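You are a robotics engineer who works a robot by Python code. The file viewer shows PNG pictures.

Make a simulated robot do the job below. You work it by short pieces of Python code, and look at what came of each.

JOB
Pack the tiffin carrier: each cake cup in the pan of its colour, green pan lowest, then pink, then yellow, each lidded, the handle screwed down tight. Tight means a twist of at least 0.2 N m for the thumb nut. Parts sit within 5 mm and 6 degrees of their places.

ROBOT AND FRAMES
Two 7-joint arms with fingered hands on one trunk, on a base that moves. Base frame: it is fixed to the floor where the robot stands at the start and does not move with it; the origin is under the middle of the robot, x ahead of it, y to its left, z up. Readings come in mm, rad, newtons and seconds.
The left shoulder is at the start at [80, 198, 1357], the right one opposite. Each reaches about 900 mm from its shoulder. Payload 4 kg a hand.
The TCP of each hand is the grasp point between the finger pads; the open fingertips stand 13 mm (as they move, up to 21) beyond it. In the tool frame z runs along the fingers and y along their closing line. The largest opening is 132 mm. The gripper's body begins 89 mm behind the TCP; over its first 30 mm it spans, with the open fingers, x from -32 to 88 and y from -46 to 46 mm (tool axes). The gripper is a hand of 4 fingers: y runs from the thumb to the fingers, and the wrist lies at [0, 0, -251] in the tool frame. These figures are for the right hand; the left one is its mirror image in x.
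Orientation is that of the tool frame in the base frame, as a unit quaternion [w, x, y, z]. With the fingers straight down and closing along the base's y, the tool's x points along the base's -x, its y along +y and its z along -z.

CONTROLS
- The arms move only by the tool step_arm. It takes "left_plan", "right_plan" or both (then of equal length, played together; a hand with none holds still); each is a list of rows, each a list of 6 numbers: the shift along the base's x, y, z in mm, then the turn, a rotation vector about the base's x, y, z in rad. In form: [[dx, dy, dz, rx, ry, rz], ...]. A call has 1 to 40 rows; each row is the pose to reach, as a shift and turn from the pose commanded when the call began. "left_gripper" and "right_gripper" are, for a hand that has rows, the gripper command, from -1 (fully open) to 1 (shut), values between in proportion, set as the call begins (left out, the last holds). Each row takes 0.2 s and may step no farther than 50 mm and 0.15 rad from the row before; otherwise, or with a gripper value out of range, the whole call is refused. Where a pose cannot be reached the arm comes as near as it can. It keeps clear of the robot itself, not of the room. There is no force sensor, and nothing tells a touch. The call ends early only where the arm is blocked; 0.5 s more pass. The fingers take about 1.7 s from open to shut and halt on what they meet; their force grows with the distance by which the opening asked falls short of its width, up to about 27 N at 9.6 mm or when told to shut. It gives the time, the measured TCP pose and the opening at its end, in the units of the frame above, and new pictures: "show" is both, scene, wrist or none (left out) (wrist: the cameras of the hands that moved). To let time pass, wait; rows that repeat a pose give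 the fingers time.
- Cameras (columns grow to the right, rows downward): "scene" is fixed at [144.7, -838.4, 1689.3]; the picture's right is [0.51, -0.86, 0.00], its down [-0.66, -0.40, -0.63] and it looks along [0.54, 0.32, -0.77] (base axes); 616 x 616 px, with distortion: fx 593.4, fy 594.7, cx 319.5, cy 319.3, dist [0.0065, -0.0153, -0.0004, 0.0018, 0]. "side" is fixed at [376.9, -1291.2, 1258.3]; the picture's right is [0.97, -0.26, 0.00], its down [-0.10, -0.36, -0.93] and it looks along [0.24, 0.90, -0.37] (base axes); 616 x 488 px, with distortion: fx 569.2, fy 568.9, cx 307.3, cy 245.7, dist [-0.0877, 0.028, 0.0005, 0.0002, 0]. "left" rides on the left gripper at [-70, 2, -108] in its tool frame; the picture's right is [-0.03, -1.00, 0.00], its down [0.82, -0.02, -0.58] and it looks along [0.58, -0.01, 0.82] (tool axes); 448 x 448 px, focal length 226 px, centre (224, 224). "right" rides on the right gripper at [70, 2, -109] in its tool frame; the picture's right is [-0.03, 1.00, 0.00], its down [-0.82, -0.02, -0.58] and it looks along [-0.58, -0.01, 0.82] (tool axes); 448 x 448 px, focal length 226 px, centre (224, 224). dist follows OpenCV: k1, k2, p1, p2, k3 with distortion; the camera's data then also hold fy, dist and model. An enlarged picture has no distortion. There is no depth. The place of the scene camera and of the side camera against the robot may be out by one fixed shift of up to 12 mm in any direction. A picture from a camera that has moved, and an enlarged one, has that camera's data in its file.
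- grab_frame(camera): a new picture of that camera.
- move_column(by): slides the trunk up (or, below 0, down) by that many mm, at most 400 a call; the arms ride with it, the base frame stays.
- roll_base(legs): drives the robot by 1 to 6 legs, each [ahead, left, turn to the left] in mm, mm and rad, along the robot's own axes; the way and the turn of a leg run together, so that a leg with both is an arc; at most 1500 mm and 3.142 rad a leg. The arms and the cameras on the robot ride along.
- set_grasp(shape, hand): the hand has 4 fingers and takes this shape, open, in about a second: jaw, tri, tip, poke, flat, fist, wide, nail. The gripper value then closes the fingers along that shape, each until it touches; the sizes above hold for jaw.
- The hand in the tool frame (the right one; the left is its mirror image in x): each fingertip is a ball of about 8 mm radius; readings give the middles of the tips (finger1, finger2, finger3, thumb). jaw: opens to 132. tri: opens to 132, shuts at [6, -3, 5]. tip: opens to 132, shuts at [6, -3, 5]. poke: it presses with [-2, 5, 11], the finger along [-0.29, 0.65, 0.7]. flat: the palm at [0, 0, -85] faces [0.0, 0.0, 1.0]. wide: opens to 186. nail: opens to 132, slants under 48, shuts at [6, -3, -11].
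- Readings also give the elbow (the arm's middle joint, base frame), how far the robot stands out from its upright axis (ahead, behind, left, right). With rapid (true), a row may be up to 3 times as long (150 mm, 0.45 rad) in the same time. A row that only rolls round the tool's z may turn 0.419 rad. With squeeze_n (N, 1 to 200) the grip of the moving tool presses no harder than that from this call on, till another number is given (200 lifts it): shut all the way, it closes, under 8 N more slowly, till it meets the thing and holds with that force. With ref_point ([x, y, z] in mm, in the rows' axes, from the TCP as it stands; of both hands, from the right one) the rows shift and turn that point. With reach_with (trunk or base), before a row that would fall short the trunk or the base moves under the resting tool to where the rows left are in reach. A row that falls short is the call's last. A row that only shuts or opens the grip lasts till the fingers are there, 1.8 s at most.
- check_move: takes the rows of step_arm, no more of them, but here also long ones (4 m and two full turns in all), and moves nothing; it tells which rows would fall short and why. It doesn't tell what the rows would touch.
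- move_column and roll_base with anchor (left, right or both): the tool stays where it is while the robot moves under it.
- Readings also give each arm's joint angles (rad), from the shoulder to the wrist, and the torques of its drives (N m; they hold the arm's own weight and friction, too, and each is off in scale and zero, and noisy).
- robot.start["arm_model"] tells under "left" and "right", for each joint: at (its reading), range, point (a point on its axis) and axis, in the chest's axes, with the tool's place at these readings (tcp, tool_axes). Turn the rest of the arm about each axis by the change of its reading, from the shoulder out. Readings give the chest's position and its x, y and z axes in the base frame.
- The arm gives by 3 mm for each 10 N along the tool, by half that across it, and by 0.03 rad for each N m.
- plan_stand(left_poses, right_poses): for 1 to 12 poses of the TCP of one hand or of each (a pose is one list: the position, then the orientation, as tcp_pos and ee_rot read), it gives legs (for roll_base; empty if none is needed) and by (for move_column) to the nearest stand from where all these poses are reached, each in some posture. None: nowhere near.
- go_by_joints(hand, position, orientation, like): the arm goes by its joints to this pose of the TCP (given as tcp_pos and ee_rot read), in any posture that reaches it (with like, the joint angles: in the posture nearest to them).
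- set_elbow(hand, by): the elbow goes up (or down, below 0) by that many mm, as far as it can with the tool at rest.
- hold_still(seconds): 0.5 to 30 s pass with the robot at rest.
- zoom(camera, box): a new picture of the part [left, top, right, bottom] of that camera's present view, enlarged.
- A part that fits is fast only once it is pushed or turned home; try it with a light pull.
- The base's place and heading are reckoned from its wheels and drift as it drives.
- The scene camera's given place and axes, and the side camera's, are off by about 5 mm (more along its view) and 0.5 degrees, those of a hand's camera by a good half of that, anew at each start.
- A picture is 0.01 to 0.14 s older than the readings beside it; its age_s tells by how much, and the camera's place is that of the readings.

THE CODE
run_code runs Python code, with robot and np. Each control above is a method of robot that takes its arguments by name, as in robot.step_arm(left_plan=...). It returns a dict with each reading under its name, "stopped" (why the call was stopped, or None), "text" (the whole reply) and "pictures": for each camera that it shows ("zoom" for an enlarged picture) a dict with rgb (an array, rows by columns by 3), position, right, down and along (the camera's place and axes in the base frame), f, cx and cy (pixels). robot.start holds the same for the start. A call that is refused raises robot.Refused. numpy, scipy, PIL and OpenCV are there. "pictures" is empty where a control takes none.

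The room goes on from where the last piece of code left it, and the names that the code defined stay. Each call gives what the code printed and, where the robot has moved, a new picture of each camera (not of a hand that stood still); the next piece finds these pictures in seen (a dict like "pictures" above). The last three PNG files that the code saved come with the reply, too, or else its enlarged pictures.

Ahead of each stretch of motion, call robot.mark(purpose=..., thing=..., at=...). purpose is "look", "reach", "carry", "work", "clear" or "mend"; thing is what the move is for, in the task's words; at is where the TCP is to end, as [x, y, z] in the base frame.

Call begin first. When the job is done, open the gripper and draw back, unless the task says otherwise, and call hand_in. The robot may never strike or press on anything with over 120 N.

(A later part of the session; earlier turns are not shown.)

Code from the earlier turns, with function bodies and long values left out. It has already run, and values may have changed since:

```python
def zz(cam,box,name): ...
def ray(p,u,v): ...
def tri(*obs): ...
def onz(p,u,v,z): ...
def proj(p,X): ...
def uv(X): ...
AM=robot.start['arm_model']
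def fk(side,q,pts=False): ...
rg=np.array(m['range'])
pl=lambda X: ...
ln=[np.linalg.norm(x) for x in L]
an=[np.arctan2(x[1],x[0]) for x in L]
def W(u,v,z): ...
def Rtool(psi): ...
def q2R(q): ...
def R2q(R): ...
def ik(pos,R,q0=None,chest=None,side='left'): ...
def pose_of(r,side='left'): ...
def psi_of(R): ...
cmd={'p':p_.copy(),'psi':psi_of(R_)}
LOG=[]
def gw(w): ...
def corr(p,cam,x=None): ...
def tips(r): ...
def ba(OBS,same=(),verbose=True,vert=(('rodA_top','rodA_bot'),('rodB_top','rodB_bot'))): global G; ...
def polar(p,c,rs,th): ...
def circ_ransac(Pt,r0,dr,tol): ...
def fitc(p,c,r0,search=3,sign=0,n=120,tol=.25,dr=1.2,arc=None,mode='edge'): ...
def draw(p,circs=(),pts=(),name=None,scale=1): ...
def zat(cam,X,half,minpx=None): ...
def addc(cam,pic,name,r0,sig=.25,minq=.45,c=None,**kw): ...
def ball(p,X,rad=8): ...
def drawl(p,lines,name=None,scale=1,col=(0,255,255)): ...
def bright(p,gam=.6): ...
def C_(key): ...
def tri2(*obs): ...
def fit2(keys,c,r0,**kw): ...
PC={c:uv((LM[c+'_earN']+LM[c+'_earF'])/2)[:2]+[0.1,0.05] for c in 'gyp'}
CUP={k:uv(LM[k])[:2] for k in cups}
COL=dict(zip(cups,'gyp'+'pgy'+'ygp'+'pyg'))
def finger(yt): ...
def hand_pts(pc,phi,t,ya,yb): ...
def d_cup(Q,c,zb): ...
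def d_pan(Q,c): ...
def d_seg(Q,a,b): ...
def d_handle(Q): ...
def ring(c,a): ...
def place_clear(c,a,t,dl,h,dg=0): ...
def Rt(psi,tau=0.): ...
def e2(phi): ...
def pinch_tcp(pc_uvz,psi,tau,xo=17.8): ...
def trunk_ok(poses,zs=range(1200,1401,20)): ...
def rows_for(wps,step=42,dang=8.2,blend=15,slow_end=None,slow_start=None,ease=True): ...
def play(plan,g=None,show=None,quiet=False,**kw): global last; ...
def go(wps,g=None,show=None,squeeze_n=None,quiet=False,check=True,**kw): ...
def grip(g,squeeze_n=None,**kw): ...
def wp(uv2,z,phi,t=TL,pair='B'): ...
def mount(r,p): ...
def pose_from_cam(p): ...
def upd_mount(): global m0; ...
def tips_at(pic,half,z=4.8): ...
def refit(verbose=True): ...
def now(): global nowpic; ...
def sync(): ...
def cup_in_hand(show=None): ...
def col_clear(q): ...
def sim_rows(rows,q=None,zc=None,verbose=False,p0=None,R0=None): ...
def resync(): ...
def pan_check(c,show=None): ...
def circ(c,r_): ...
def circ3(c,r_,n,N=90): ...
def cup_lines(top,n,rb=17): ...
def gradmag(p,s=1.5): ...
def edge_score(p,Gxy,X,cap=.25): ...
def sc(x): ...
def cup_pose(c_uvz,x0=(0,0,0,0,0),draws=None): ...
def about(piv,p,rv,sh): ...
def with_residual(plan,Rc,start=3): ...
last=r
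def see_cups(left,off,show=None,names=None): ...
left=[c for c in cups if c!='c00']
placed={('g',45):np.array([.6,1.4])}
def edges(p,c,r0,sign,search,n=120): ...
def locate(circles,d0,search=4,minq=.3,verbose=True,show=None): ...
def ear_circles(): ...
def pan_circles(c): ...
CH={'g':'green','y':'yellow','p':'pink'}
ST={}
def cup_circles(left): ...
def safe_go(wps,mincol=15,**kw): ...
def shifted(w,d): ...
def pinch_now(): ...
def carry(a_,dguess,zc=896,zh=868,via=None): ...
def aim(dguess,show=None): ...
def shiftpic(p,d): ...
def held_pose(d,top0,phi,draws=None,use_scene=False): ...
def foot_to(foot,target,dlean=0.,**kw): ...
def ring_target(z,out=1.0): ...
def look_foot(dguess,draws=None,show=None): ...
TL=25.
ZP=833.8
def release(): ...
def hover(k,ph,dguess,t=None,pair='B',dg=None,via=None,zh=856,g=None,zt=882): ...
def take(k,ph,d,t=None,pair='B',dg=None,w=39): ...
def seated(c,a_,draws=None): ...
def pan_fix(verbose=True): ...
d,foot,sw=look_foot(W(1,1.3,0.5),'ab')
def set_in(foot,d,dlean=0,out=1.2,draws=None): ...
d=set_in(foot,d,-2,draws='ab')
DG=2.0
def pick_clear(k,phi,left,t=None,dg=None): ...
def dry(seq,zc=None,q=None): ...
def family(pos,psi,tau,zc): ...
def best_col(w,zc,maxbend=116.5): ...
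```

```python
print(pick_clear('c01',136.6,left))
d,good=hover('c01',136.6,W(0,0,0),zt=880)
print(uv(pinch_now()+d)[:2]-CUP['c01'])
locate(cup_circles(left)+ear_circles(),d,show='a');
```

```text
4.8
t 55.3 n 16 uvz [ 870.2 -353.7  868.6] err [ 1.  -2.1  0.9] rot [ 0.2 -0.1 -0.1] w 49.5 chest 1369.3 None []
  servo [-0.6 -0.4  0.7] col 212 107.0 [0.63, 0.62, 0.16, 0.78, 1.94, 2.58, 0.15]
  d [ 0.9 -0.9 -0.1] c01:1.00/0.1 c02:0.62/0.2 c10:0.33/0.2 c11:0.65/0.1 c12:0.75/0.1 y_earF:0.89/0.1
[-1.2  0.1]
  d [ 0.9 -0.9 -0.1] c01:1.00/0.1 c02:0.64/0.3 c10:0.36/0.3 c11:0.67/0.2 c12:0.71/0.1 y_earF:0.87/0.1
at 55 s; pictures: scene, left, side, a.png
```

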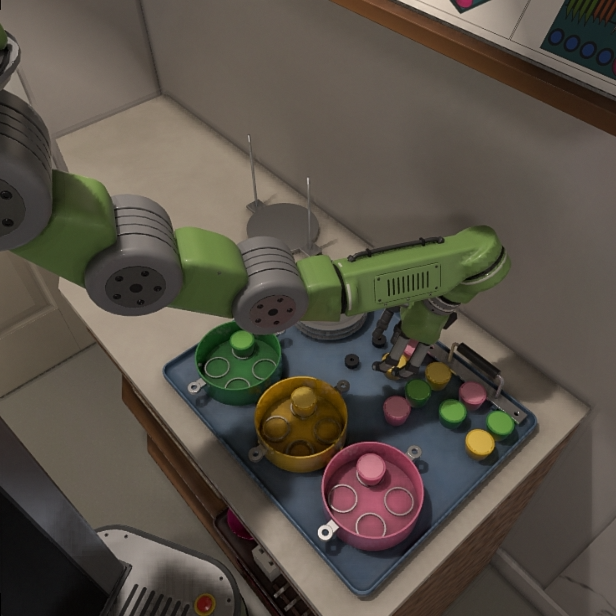

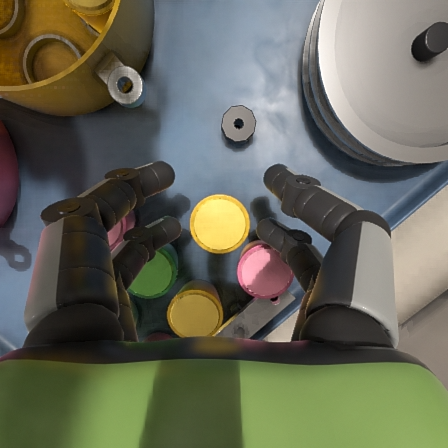

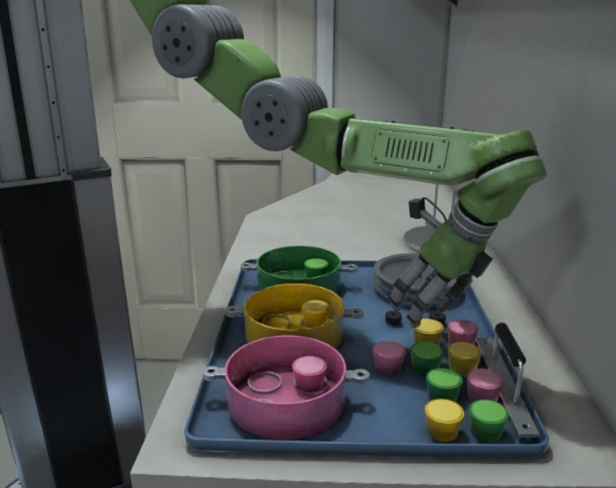

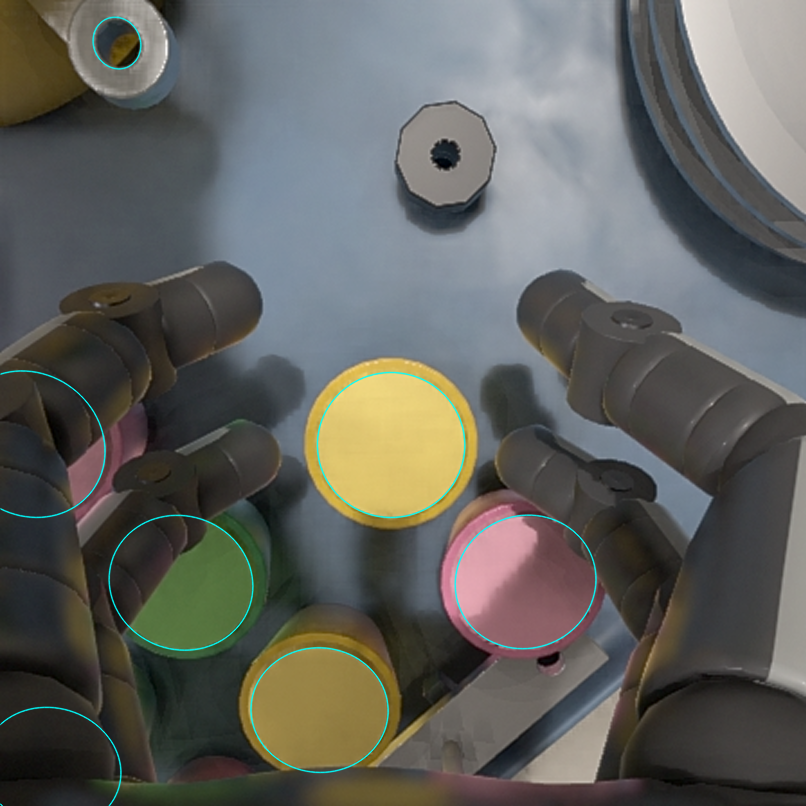

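```python
take('c01',136.6,d)
def trunk(by):
    global last
    r=robot.move_column(by=float(by));last=r;p0=cmd['p'].copy();cmd['p']=now()[0]
    print('  trunk',r['chest position'][2],r['stopped'],uv(cmd['p']-p0),r['trunk travel left (down, up)'])
    if r['stopped']: raise RuntimeError(r['text'])
tgt=ring('y',135)+(DG+1.2)*e2(136.6)
robot.mark(purpose='carry',thing='yellow cake cup',at=wp(tgt,839,136.6,25)[0].round().tolist())
trunk(1424-last['chest position'][2])
ST['a']=135;ST['ph2']=136.6;dg_=W(1,-2,0)
wps=[shifted(w,dg_) for w in (wp(np.array([800,-350]),894,136.6,25),wp(np.array([735,-335]),893,136.6,25),wp(tgt,877,136.6,25),wp(tgt,866,136.6,25))]
plan=rows_for(wps,step=28,blend=[30,25,6],slow_end=(50,14));print(len(plan[0]),sim_rows(plan[0]),robot.check_move(left_plan=plan[0])['text'][:200])
print([best_col(wp(tgt,z,136.6,25),last['chest position'][2]) for z in (839,866,877)])
```

```text
t 56.3 n 3 uvz [ 869.5 -352.9  844.2] err [ 1.1 -2.2 -1.4] rot [ 0.3 -0.1 -0.2] w 49.5 chest 1369.3 None []
  servo [ 0.1 -0.5 -0.8] col 220 213.0 [0.63, 0.68, 0.04, 0.75, 2.06, 2.42, 0.28]
t 57.2 n 1 uvz [ 869.6 -352.9  844.2] err [ 1.  -1.7 -0.5] rot [ 0.2 -0.2 -0.2] w 39.1 chest 1369.3 None []
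  pinch z 833.1 cup from pinch [ 1.2 -1.2  5.4] cup moved [ 0.  -0.2] (np.float64(18.544591635513168), np.float64(0.8583333333333333))
  trunk 1423.1 None [-1.5  1.  54.1] [-833.0, 7.0]
12 ({'col': np.float64(39.0), 'err': np.float64(0.0), 'speed': np.float64(0.85), 'q6': np.float64(2.86), 'elbow': np.float64(1127.0)}, array([ 0.5, -0.5,  0.8,  1.3,  1.8,  2.8,  0.1])) every row is in reach
left fingertips at the last pose, as now bent (base frame): [[486.0, -482.0, 882.0], [501.0, -511.0, 866.0], [551.0, -483.0, 866.0], [534.0, -456.0, 882.0]]
[68, 40, 32]
at 58 s; pictures: scene, right, left, side, 474_zoom.png
```

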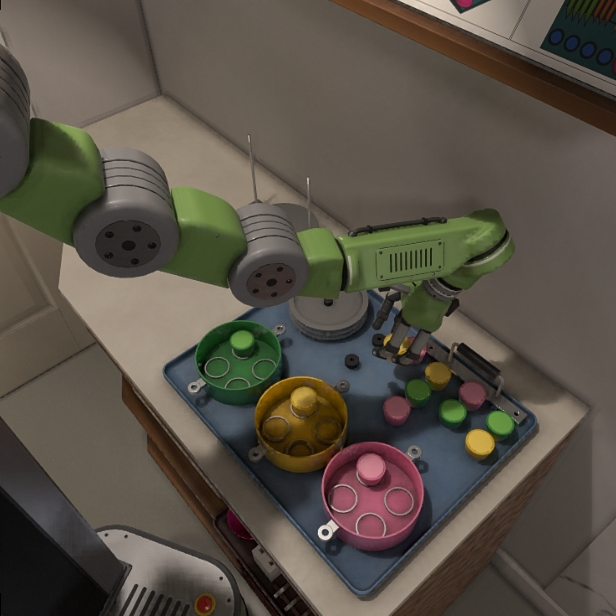

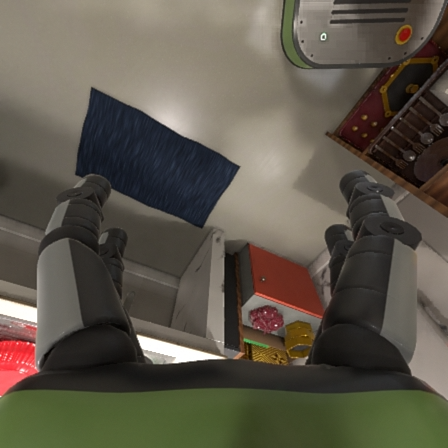

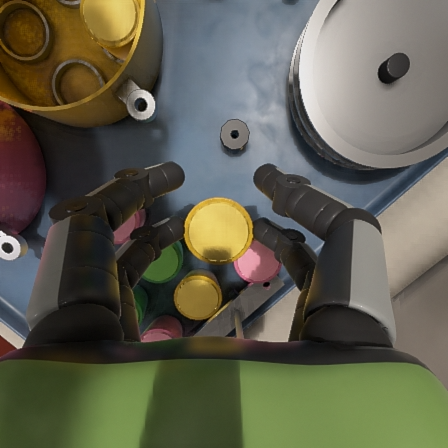

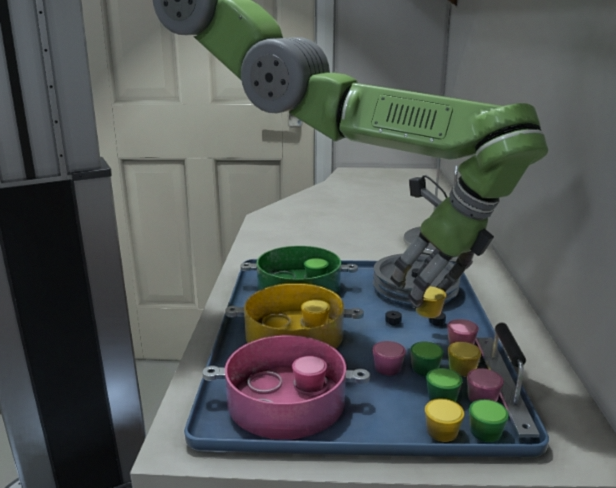

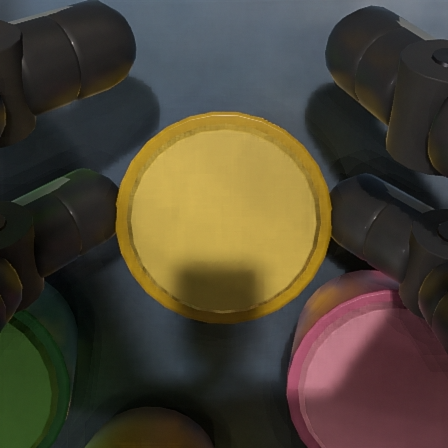

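```python
safe_go(wps,step=28,blend=[30,25,6],slow_end=(50,14))
d,foot,sw=look_foot(dg_,'ab','c')
```

```text
t 61.3 n 12 uvz [ 640.  -307.2  878.9] err [ 0.7 -2.3  1.2] rot [ 0.2 -0.2 -0.2] w 38.8 chest 1431.9 None []
  servo [-0.1 -1.3  2.6] col 33 39.0 [0.47, -0.55, 0.99, 1.09, 2.0, 2.58, 0.32]
  d [ 3.2 -2.5 -1.8] rimy:0.23/0.6 y135:0.41/0.9 y225:0.70/0.5 y315:1.00/0.8 g_earN:0.60/0.2 y_earN:0.36/1.1 rimg:0.36/0.2 g135:1.00/0.3 g225:0.86/0.2 g315:0.88/0.1 p135:0.33/0.9
  cup from pinch [ 0.9 -1.4  5.4] top vs ring [ 0.8 -0.9] 872.1 good 5 (np.float64(18.43174976248145), np.float64(0.7916666666666666))
  held: shift [-0.3 -0.5 -0.3] foot out 0.3 across -0.4 tilt deg 0.5 -0.86
  FOOT vs ring [ 1.4 -0.2] z 840.1 pinch out 0.4
at 61 s; pictures: scene, left, side, c.png, a.png, b.png
```

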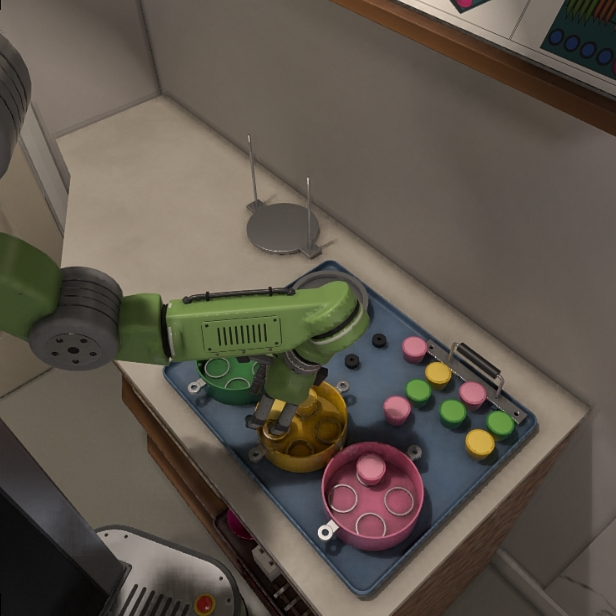

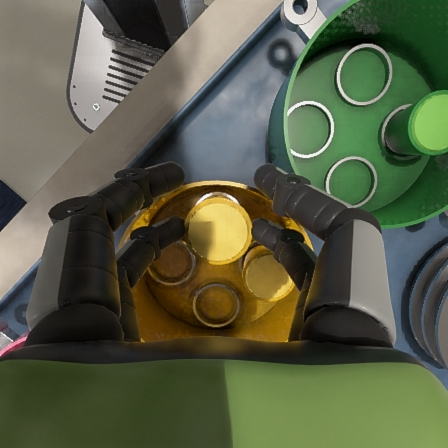

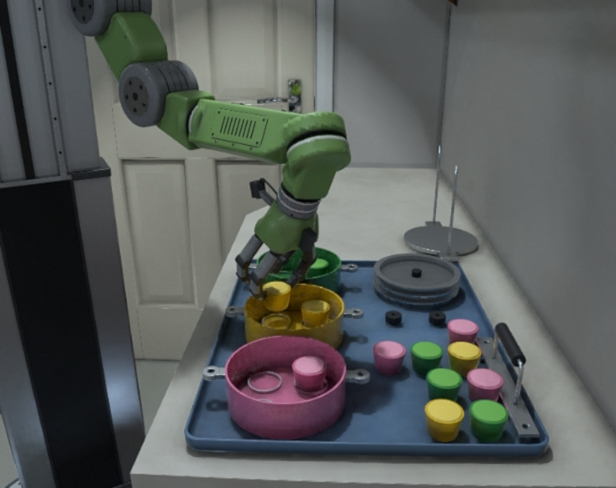

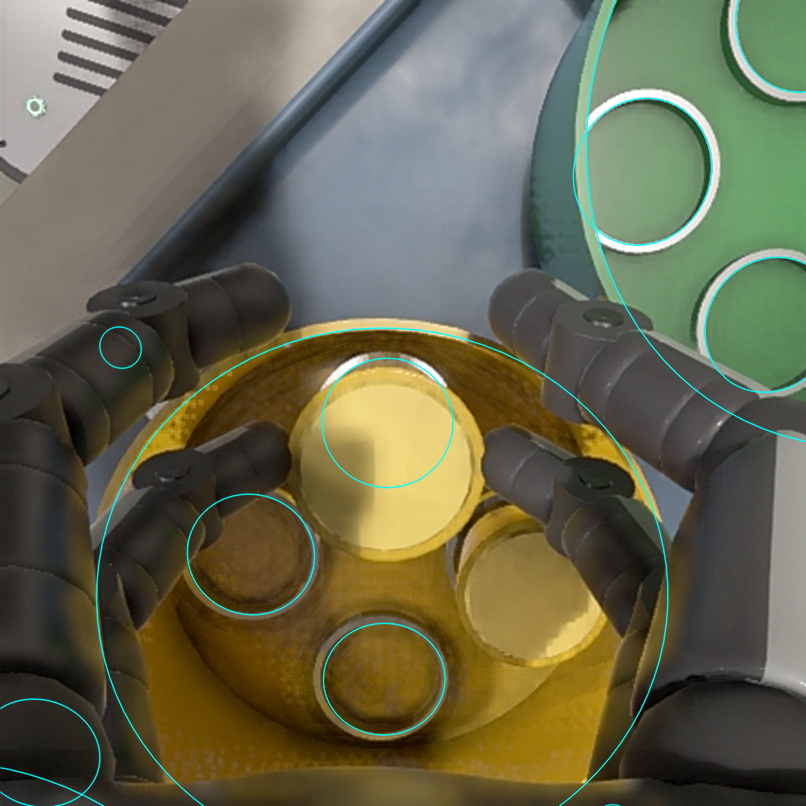

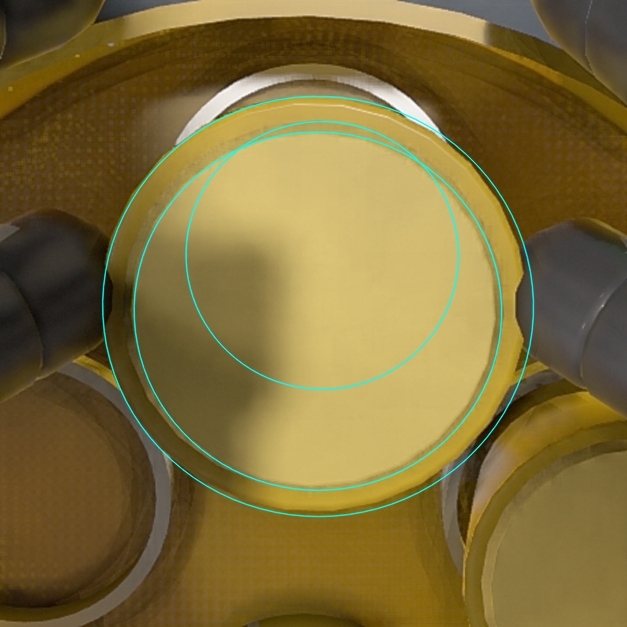

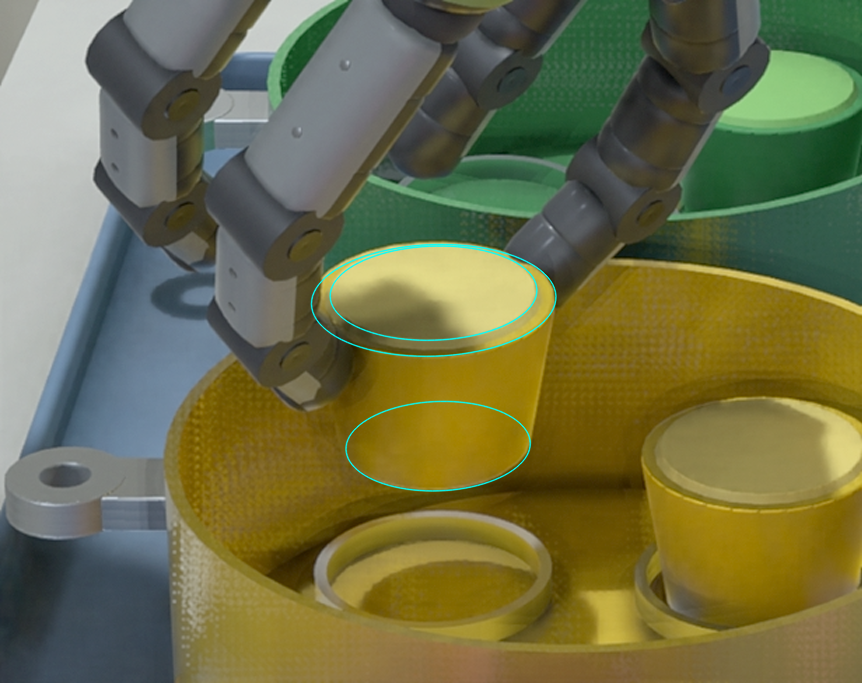

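```python
d=set_in(foot,d,-3,draws='ab');pan_fix()
print(seated('y',135,'bc'))
```

```text
t 63.4 n 4 uvz [ 636.1 -304.8  852.4] err [ 0.5 -1.1 -2.2] rot [ 0.4 -0.4 -0.2] w 38.6 chest 1431.8 None []
  servo [ 0.1  0.1 -2.7] col 35 29.0 [0.48, -0.52, 0.85, 1.19, 2.13, 2.42, 0.44]
  d [ 4.1 -1.5  0.7] rimy:0.30/1.2 y225:0.74/0.4 y315:0.85/0.8 y_earN:0.33/0.8 rimg:0.30/0.2 g135:1.00/0.3 g225:0.82/0.2 g315:0.87/0.1
  cup from pinch [ 1.4 -1.2  5.4] top vs ring [-1.   2.3] 847.0 good 5 (np.float64(18.78681302486673), np.float64(0.7666666666666667))
  held: shift [-0.1 -0.2 -0.1] foot out 0.5 across -0.5 tilt deg 1.0 -0.86
  FOOT vs ring [-0.8  3.1] z 815.2 pinch out 4.1
t 64.0 n 1 uvz [ 637.1 -306.8  849.3] err [ 1.2 -0.7  1.5] rot [ 0.3 -0.3 -0.2] w 38.9 chest 1431.9 None []
  servo [-0.   2.   0.1] col 38 38.0 [0.47, -0.51, 0.83, 1.19, 2.14, 2.4, 0.46]
  d [ 4.2 -3.5  1.1] rimy:0.30/0.8 y225:0.74/0.3 y315:0.77/0.7 y_earN:0.34/1.0 g135:1.00/0.3 g225:0.82/0.2 g315:0.97/0.1
  cup from pinch [ 1.4 -1.3  5.4] top vs ring [-0.8 -0.2] 843.4 good 4 (np.float64(18.85752724872005), np.float64(0.7666666666666667))
  held: shift [-0.2 -0.1  0.1] foot out 0.4 across -0.1 tilt deg 0.8 -0.86
  FOOT vs ring [-0.8  0.1] z 811.8 pinch out 2.4
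  ears moved {'g_earN': [0.1, 0.0], 'y_earN': [0.3, 0.1], 'y_earF': [-0.1, -0.0], 'p_earN': [0.0, -0.1], 'p_earF': [-0.1, -0.0]}
('top', array([-2.4,  4.4, -0.3]), 'tilt', array([ 2.1, -2.4]), 'foot', array([ -3.6,   5.7, 809.1]), np.float64(-0.58))
at 65 s; pictures: scene, left, side, a.png, b.png, c.png
```

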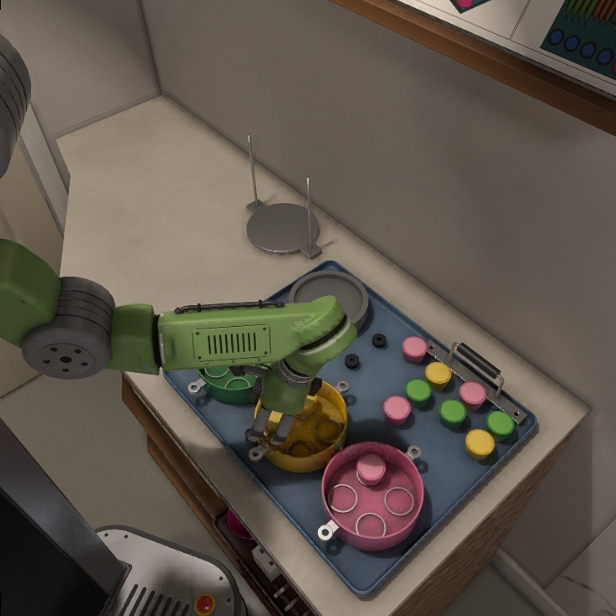

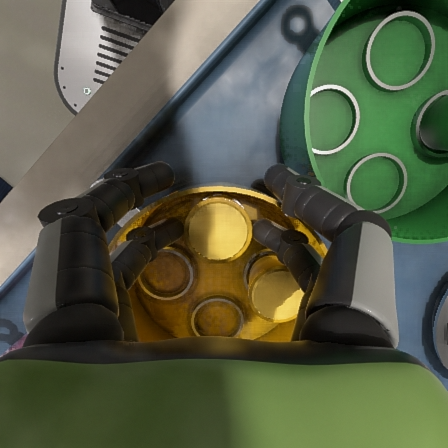

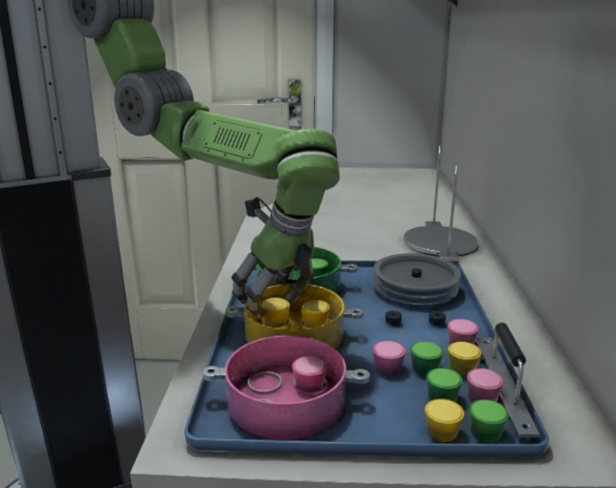

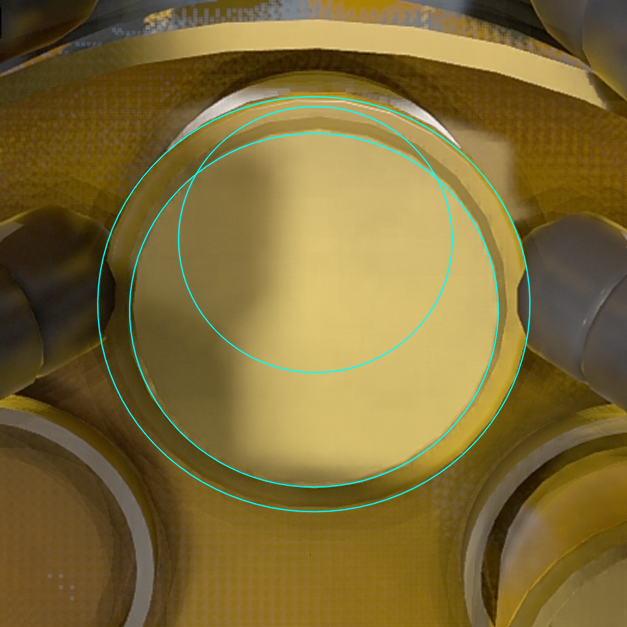

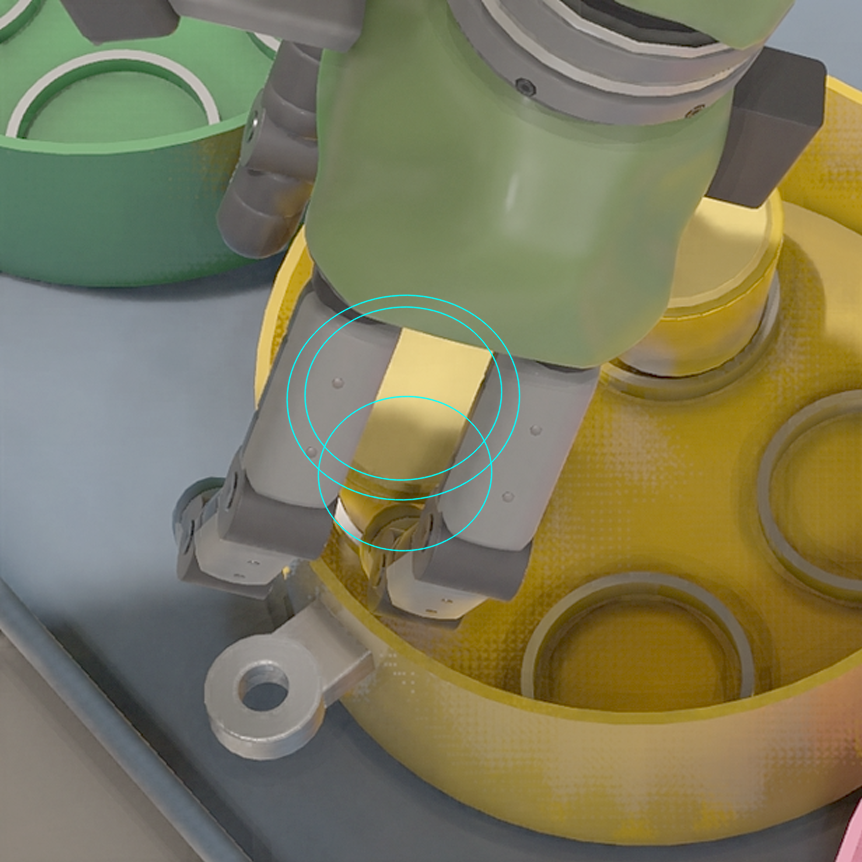

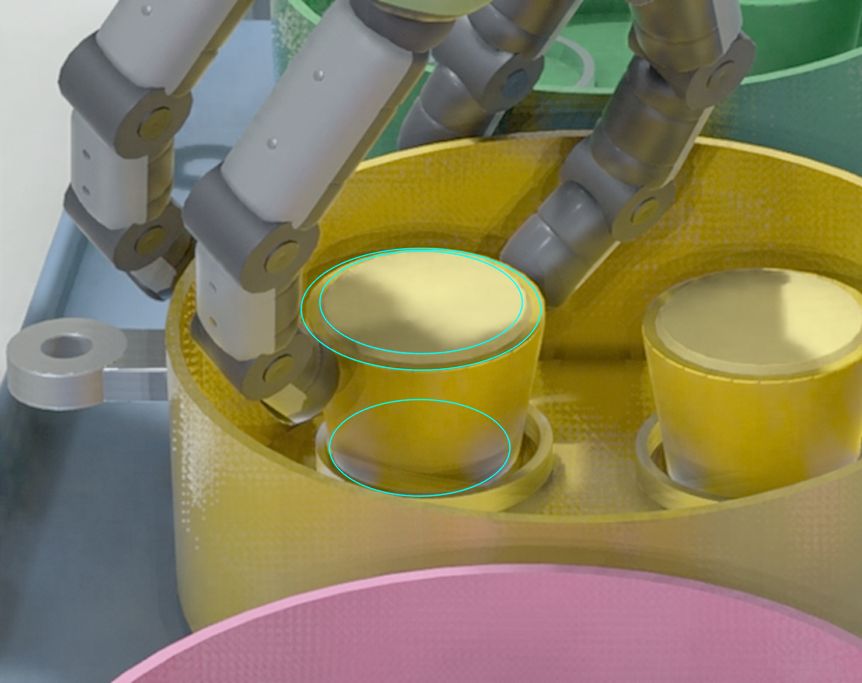

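```python
d,good=locate(pan_circles('y')+pan_circles('g')+ear_circles(),d,show='c')
top,foot,sw=held_pose(d,W(*(ring('y',135)+[-1,1]),842),136.6,'ab');print(uv(top)-[*ring('y',135),0],uv(foot)-[*ring('y',135),0])
p=corr(zat('side',W(*ring('y',135),825),30),'side')
drawl(bright(p,.7),[circ(W(*ring('y',a_),z),r_) for a_ in (45,135) for z,r_ in ((841,18.8),(814.2,22.2))],'d',1.4);
```

```text
d [ 4.2 -3.4  0.8] rimy:0.29/0.6 y225:0.80/0.3 y315:0.76/0.6 g135:1.00/0.3 g225:0.78/0.2 g315:0.89/0.1
  held: shift [-0.7  1.  -0.1] foot out 1.9 across -0.2 tilt deg 3.5 -0.86
[ -1.2  -0.2 841.9] [ -2.4   1.3 810.3]
at 65 s; pictures: a.png, b.png, d.png
```

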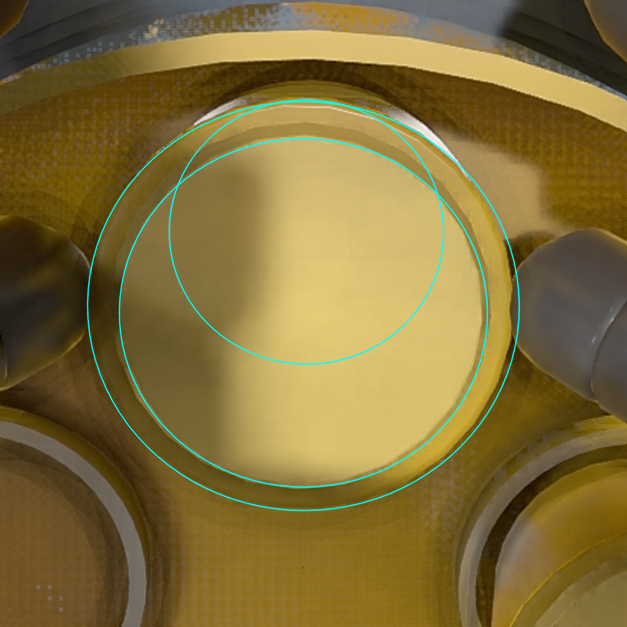

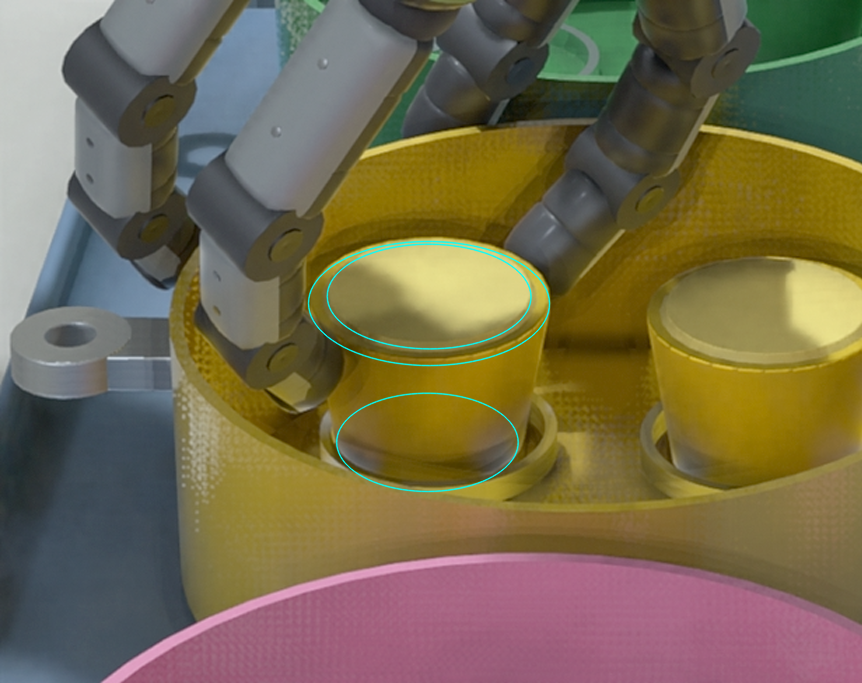

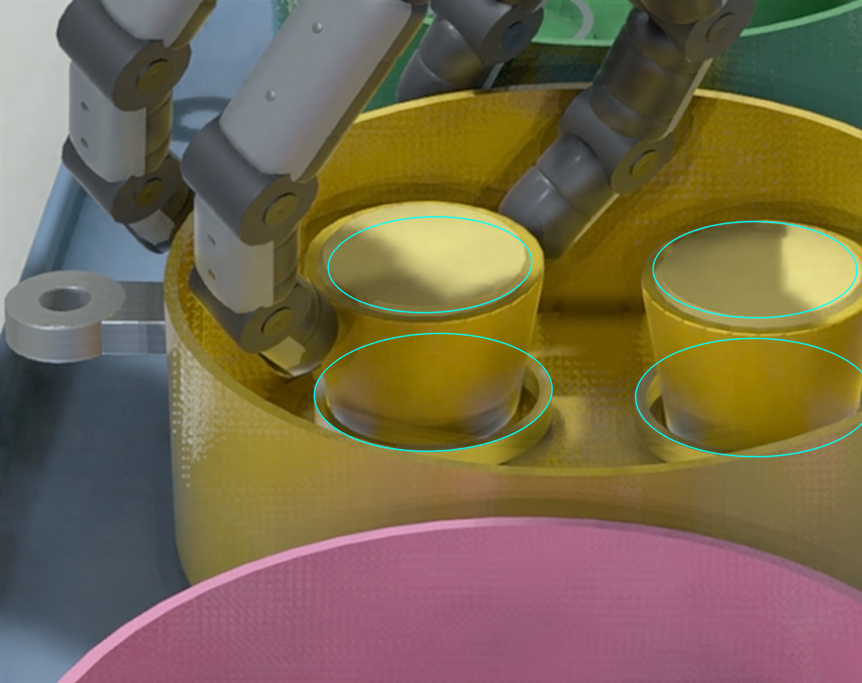

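```python
print(last['left_gripper_width'],last['left_fingertips'],last['time_s'])
for r_ in LOG[-14:]: print(r_['time_s'],r_['left_gripper_width'],[t[1] for t in r_['left_fingertips']])
zz('left',[140,140,300,300],'a');
```

```text
49.3 [[-17.0, 32.7, 5.2], [17.4, 30.0, 5.8], [18.1, -28.7, 4.0], [-17.5, -33.5, 4.4]] 64.9
43.4 50.1 [32.5, 32.6, -33.4, -32.9]
45.1 50.1 [32.5, 32.6, -33.4, -32.9]
46.2 37.8 [26.3, 28.7, -28.2, -27.4]
48.7 38.9 [26.3, 28.8, -28.6, -26.9]
49.8 38.5 [26.3, 27.5, -28.6, -26.9]
50.5 38.9 [26.3, 27.8, -28.6, -26.9]
51.6 49.5 [33.1, 32.2, -31.8, -33.2]
55.3 49.5 [33.1, 32.2, -32.7, -33.2]
56.3 49.5 [33.1, 32.2, -32.7, -33.2]
57.2 39.1 [25.4, 28.3, -29.1, -25.4]
61.3 38.8 [27.2, 28.1, -28.0, -26.8]
63.4 38.6 [27.2, 27.3, -28.0, -26.8]
64.0 38.9 [27.2, 27.3, -28.0, -26.8]
64.9 49.3 [32.7, 30.0, -28.7, -33.5]
at 65 s; pictures: a.png
```

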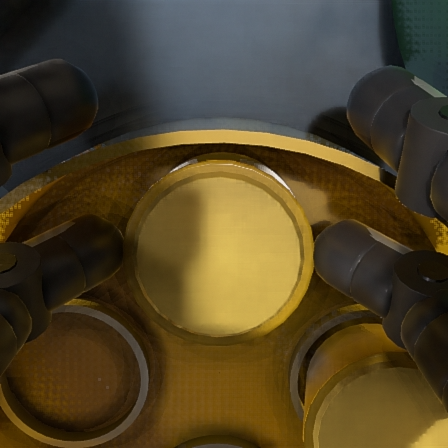

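```python
robot.mark(purpose='clear',thing='yellow cake cup',at=(cmd['p']+W(*(-2.3*e2(136.6)),0)).round().tolist())
r=go([(cmd['p']+W(*(-2.3*e2(136.6)),0),cmd['psi'],cmd['tau'])],g=gw(53));print(sync(),r['left_fingertips'])
d,good=locate(pan_circles('y')+pan_circles('g')+ear_circles(),d);pan_fix()
print(uv(pinch_now()+d)-[*ring('y',135),0])
zz('left',[140,140,300,300],'a')
p=corr(zat('side',W(*ring('y',135),825),30),'side')
drawl(bright(p,.7),[circ(W(*ring('y',a_),z),r_) for a_ in (45,135) for z,r_ in ((841,18.8),(814.2,22.2))],'d',1.4);
```

```text
t 65.7 n 1 uvz [ 637.3 -309.2  848. ] err [ 0.1 -3.4  0.3] rot [ 0.4 -0.4 -0.2] w 52.3 chest 1431.8 None []
[ 0.6 -2.   1.1] [[-17.5, 33.4, 5.5], [17.9, 33.7, 5.0], [18.5, -34.1, 6.1], [-17.9, -34.0, 5.1]]
  d [ 3.7 -1.8 -0.2] rimy:0.32/0.7 y225:0.84/0.3 y315:0.87/0.6 g135:1.00/0.2 g225:0.78/0.2 g315:1.00/0.1 y_earN:0.33/0.8
  ears moved {'g_earN': [0.1, 0.0], 'y_earN': [0.3, 0.1], 'y_earF': [-0.1, -0.0], 'p_earN': [0.0, -0.1], 'p_earF': [-0.1, -0.0]}
[ -0.7  -0.9 837.7]
at 66 s; pictures: scene, side, a.png, d.png
```

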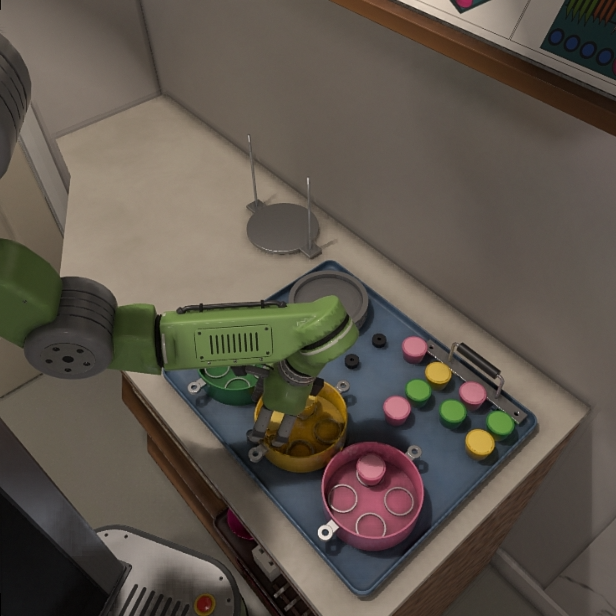

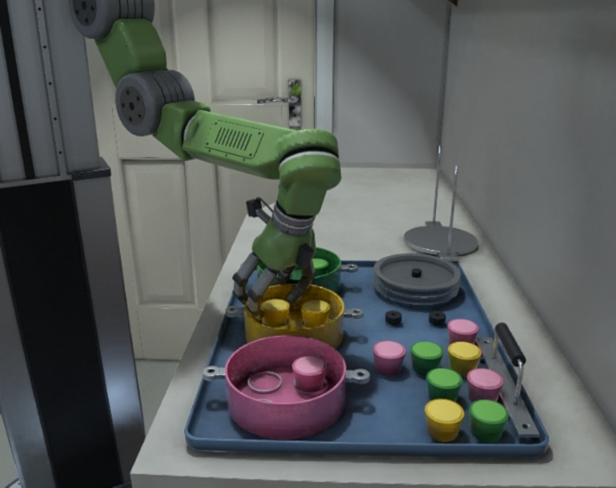

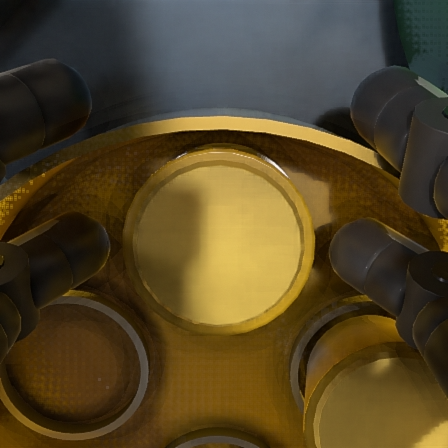

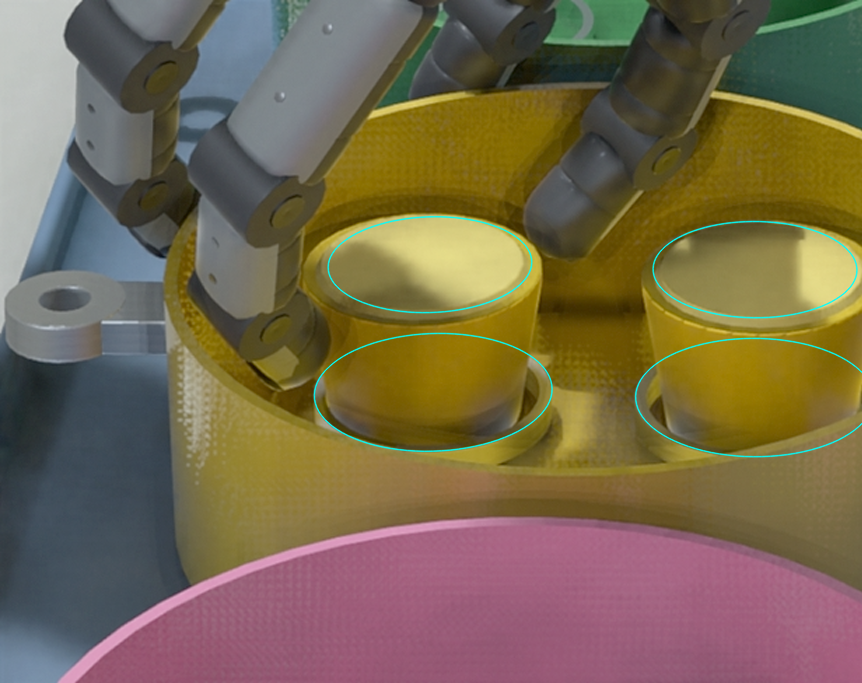

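```python
def release():
    k=ST['k'];robot.mark(purpose='clear',thing=CH[COL[k]]+' cake cup',at=(cmd['p']+[0,0,40]).round().tolist())
    r=grip(gw(52.5),quiet=True);sync();placed[(COL[k],ST['a'])]=None
    ys=[t[1] for t in r['left_fingertips']];print('  released',ys)
    if min(np.abs(ys))<31: raise RuntimeError('fingers not open')
print(pick_clear('c10',136.6,left))
d,good=hover('c10',136.6,W(1,0,0),zt=876)
if good>=2:
    take('c10',136.6,d)
    carry(135,W(3,0,0),zc=893)
    d,foot,sw=look_foot(W(3,0,0),'ab','c')
```

```text
4.9
t 68.2 n 10 uvz [ 807.7 -417.8  867.5] err [ 0.8  0.5 -0.2] rot [ 0.3 -0.5 -0. ] w 52.5 chest 1431.9 None []
  servo [ 1.2  1.7 -0.6] col 205 28.0 [0.46, 0.54, 0.26, 0.55, 2.26, 2.22, 0.6]
  d [1.3 0.5 0.7] c02:0.42/0.6 c10:0.79/0.1 c11:0.68/0.2 c12:0.51/0.3 y_earF:0.92/0.3
t 69.1 n 3 uvz [ 806.1 -421.8  845.6] err [-0.5 -3.1  0.8] rot [ 0.3 -0.5 -0. ] w 52.5 chest 1433.9 None []
  servo [ 0.1 -0.7 -1. ] col 219 211.0 [0.46, 0.64, 0.12, 0.5, 2.35, 2.08, 0.7]
t 70.2 n 1 uvz [ 807.6 -420.8  844. ] err [ 0.9 -1.4  0.2] rot [ 0.3 -0.5 -0.1] w 38.8 chest 1433.9 None []
  pinch z 833.5 cup from pinch [ 0.9 -0.7  4.9] cup moved [-1.1 -0. ] (np.float64(18.589997731692172), np.float64(0.8))
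t 72.9 n 11 uvz [ 641.1 -469.2  880.1] err [ 0.6 -2.1  0.4] rot [ 0.4 -0.5 -0.1] w 39.4 chest 1433.7 None []
  servo [-1.4 -0.1  1.3] col 108 103.0 [0.15, -0.04, 0.73, 0.84, 2.16, 2.57, 0.68]
  d [ 4.5  0.5 -0.6] rimp:0.24/0.3 p225:0.77/0.2 p315:1.00/0.4 y_earN:0.57/0.5 p_earN:0.37/0.5 rimy:0.43/0.1 y225:0.82/0.1 y315:0.71/0.1
  cup from pinch [ 1.2 -1.3  4.9] top vs ring [-1.   1.3] 873.6 good 7 (np.float64(18.842976172855067), np.float64(0.725))
  held: shift [ 0.3 -0.1  0.4] foot out 0.2 across 0.3 tilt deg 0.4 -0.84
  FOOT vs ring [-1.5  1.6] z 842.3 pinch out 3.4
at 73 s; pictures: scene, left, side, c.png, a.png, b.png
```

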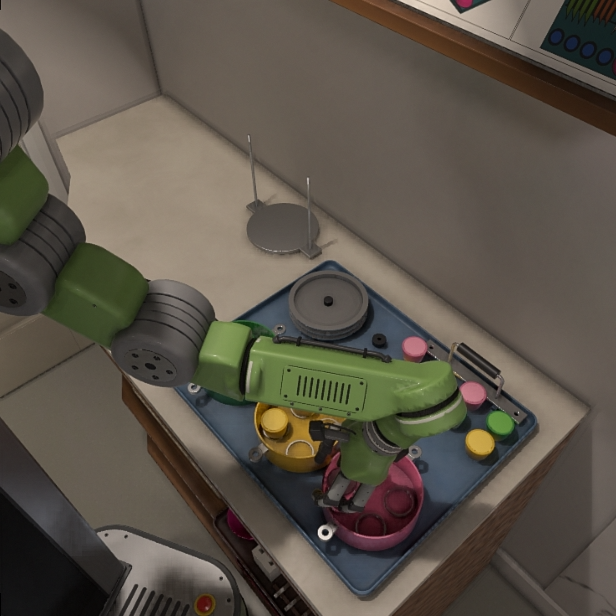

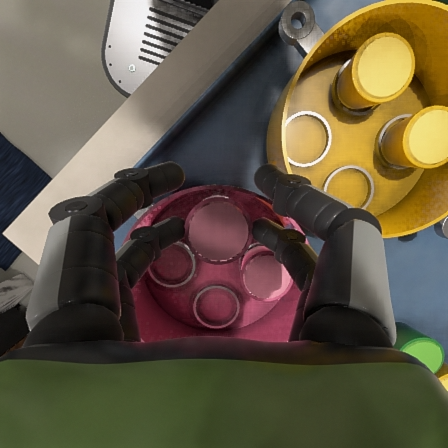

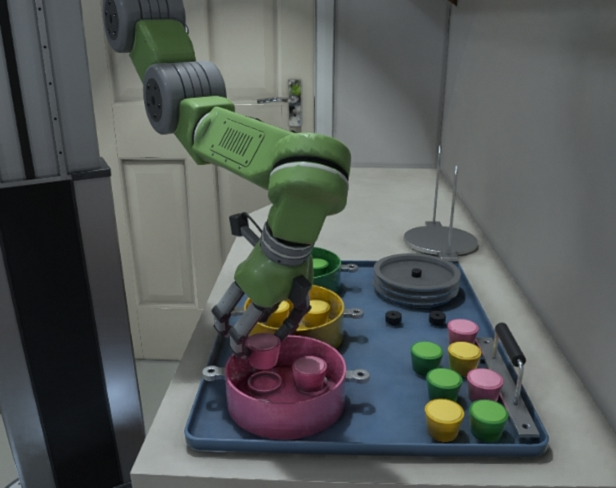

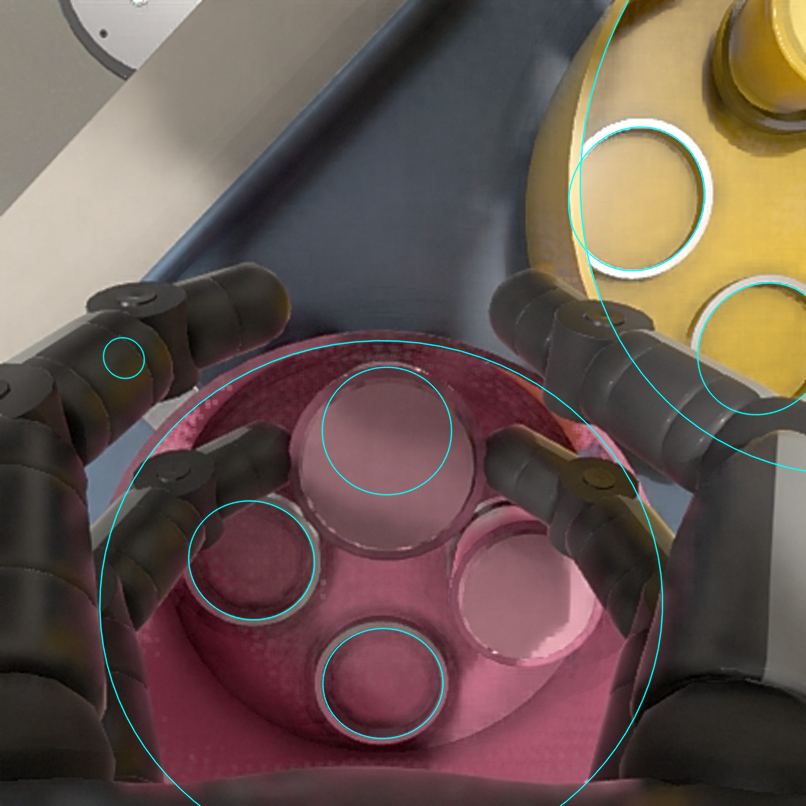

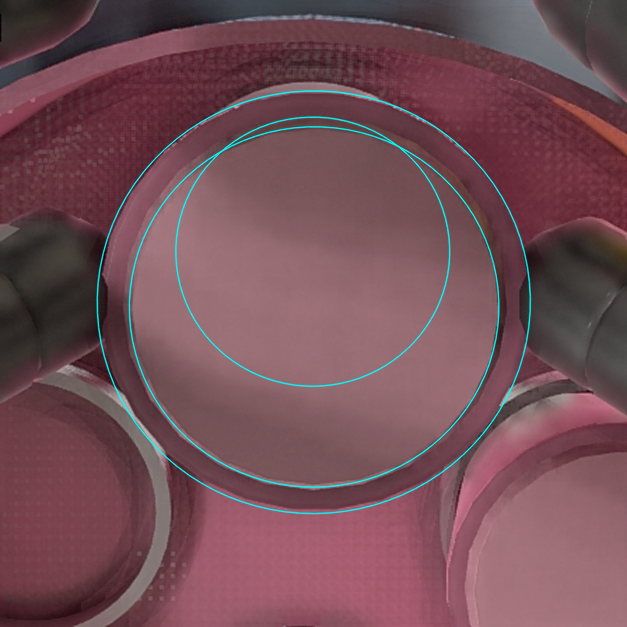

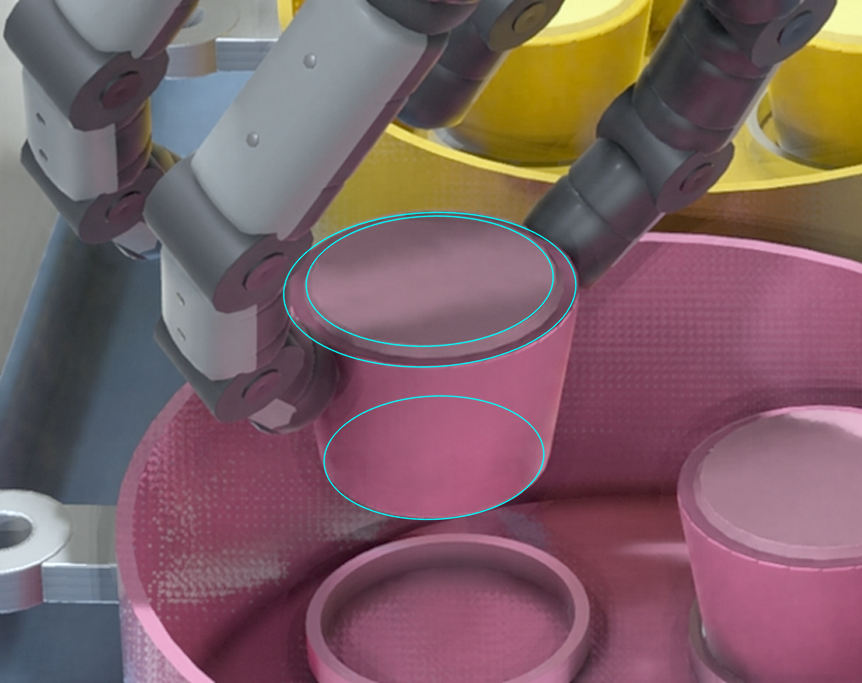

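```python
def side_check(c,name='d'):
    p=corr(zat('side',W(*PC[c],830),80),'side')
    drawl(bright(p,.7),[circ(W(*ring(c,a_),841),18.8) for (c2,a_) in placed if c2==c],name,1.4)
d=set_in(foot,d,-2,out=1.0,draws='ab');pan_fix();side_check('p')
```

```text
t 74.1 n 4 uvz [ 640.8 -469.6  853.7] err [ 1.9 -2.4  0.3] rot [ 0.3 -0.2 -0.1] w 39.4 chest 1433.8 None []
  servo [ 0.8 -0.2 -1. ] col 114 106.0 [0.15, -0.01, 0.6, 0.9, 2.27, 2.42, 0.79]
  d [4.9 0.4 0.6] rimp:0.29/0.5 p135:0.32/1.2 p225:0.77/0.1 p315:0.82/0.3 p_earN:0.34/1.2 rimy:0.28/0.2 y225:0.76/0.2 y315:0.82/0.1
  cup from pinch [ 1.  -1.4  4.9] top vs ring [0.2 0.7] 846.8 good 6 (np.float64(18.909256575935977), np.float64(0.75))
  held: shift [ 0.  -0.3  0. ] foot out 0.5 across -0.3 tilt deg 0.8 -0.85
  FOOT vs ring [0.2 1.4] z 815.1 pinch out 2.1
t 74.8 n 1 uvz [ 641.2 -470.4  849.2] err [ 2.3 -2.1  0.7] rot [ 0.3 -0.2 -0.1] w 39.2 chest 1433.8 None []
  servo [ 1.5  0.1 -0.2] col 116 116.0 [0.15, 0.0, 0.58, 0.89, 2.29, 2.4, 0.8]
  d [3.8 0.7 0.1] rimp:0.30/0.7 p225:0.76/0.2 p315:0.72/0.5 p_earN:0.33/0.9 y225:0.79/0.2 y315:0.82/0.1
  cup from pinch [ 1.2 -1.2  4.9] top vs ring [-0.   0.5] 842.1 good 4 (np.float64(18.851101604281922), np.float64(0.7333333333333333))
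  held: shift [ 0.1  0.  -0.3] foot out 0.9 across -0.1 tilt deg 1.7 -0.85
  FOOT vs ring [-0.8  1.3] z 810.1 pinch out 2.0
  released [33.5, 32.5, -33.2, -35.0]
  ears moved {'g_earF': [-0.1, -0.0], 'y_earN': [0.2, -0.2], 'p_earN': [0.3, -0.4], 'p_earF': [0.2, -0.4]}
at 76 s; pictures: scene, left, side, a.png, b.png, d.png
```

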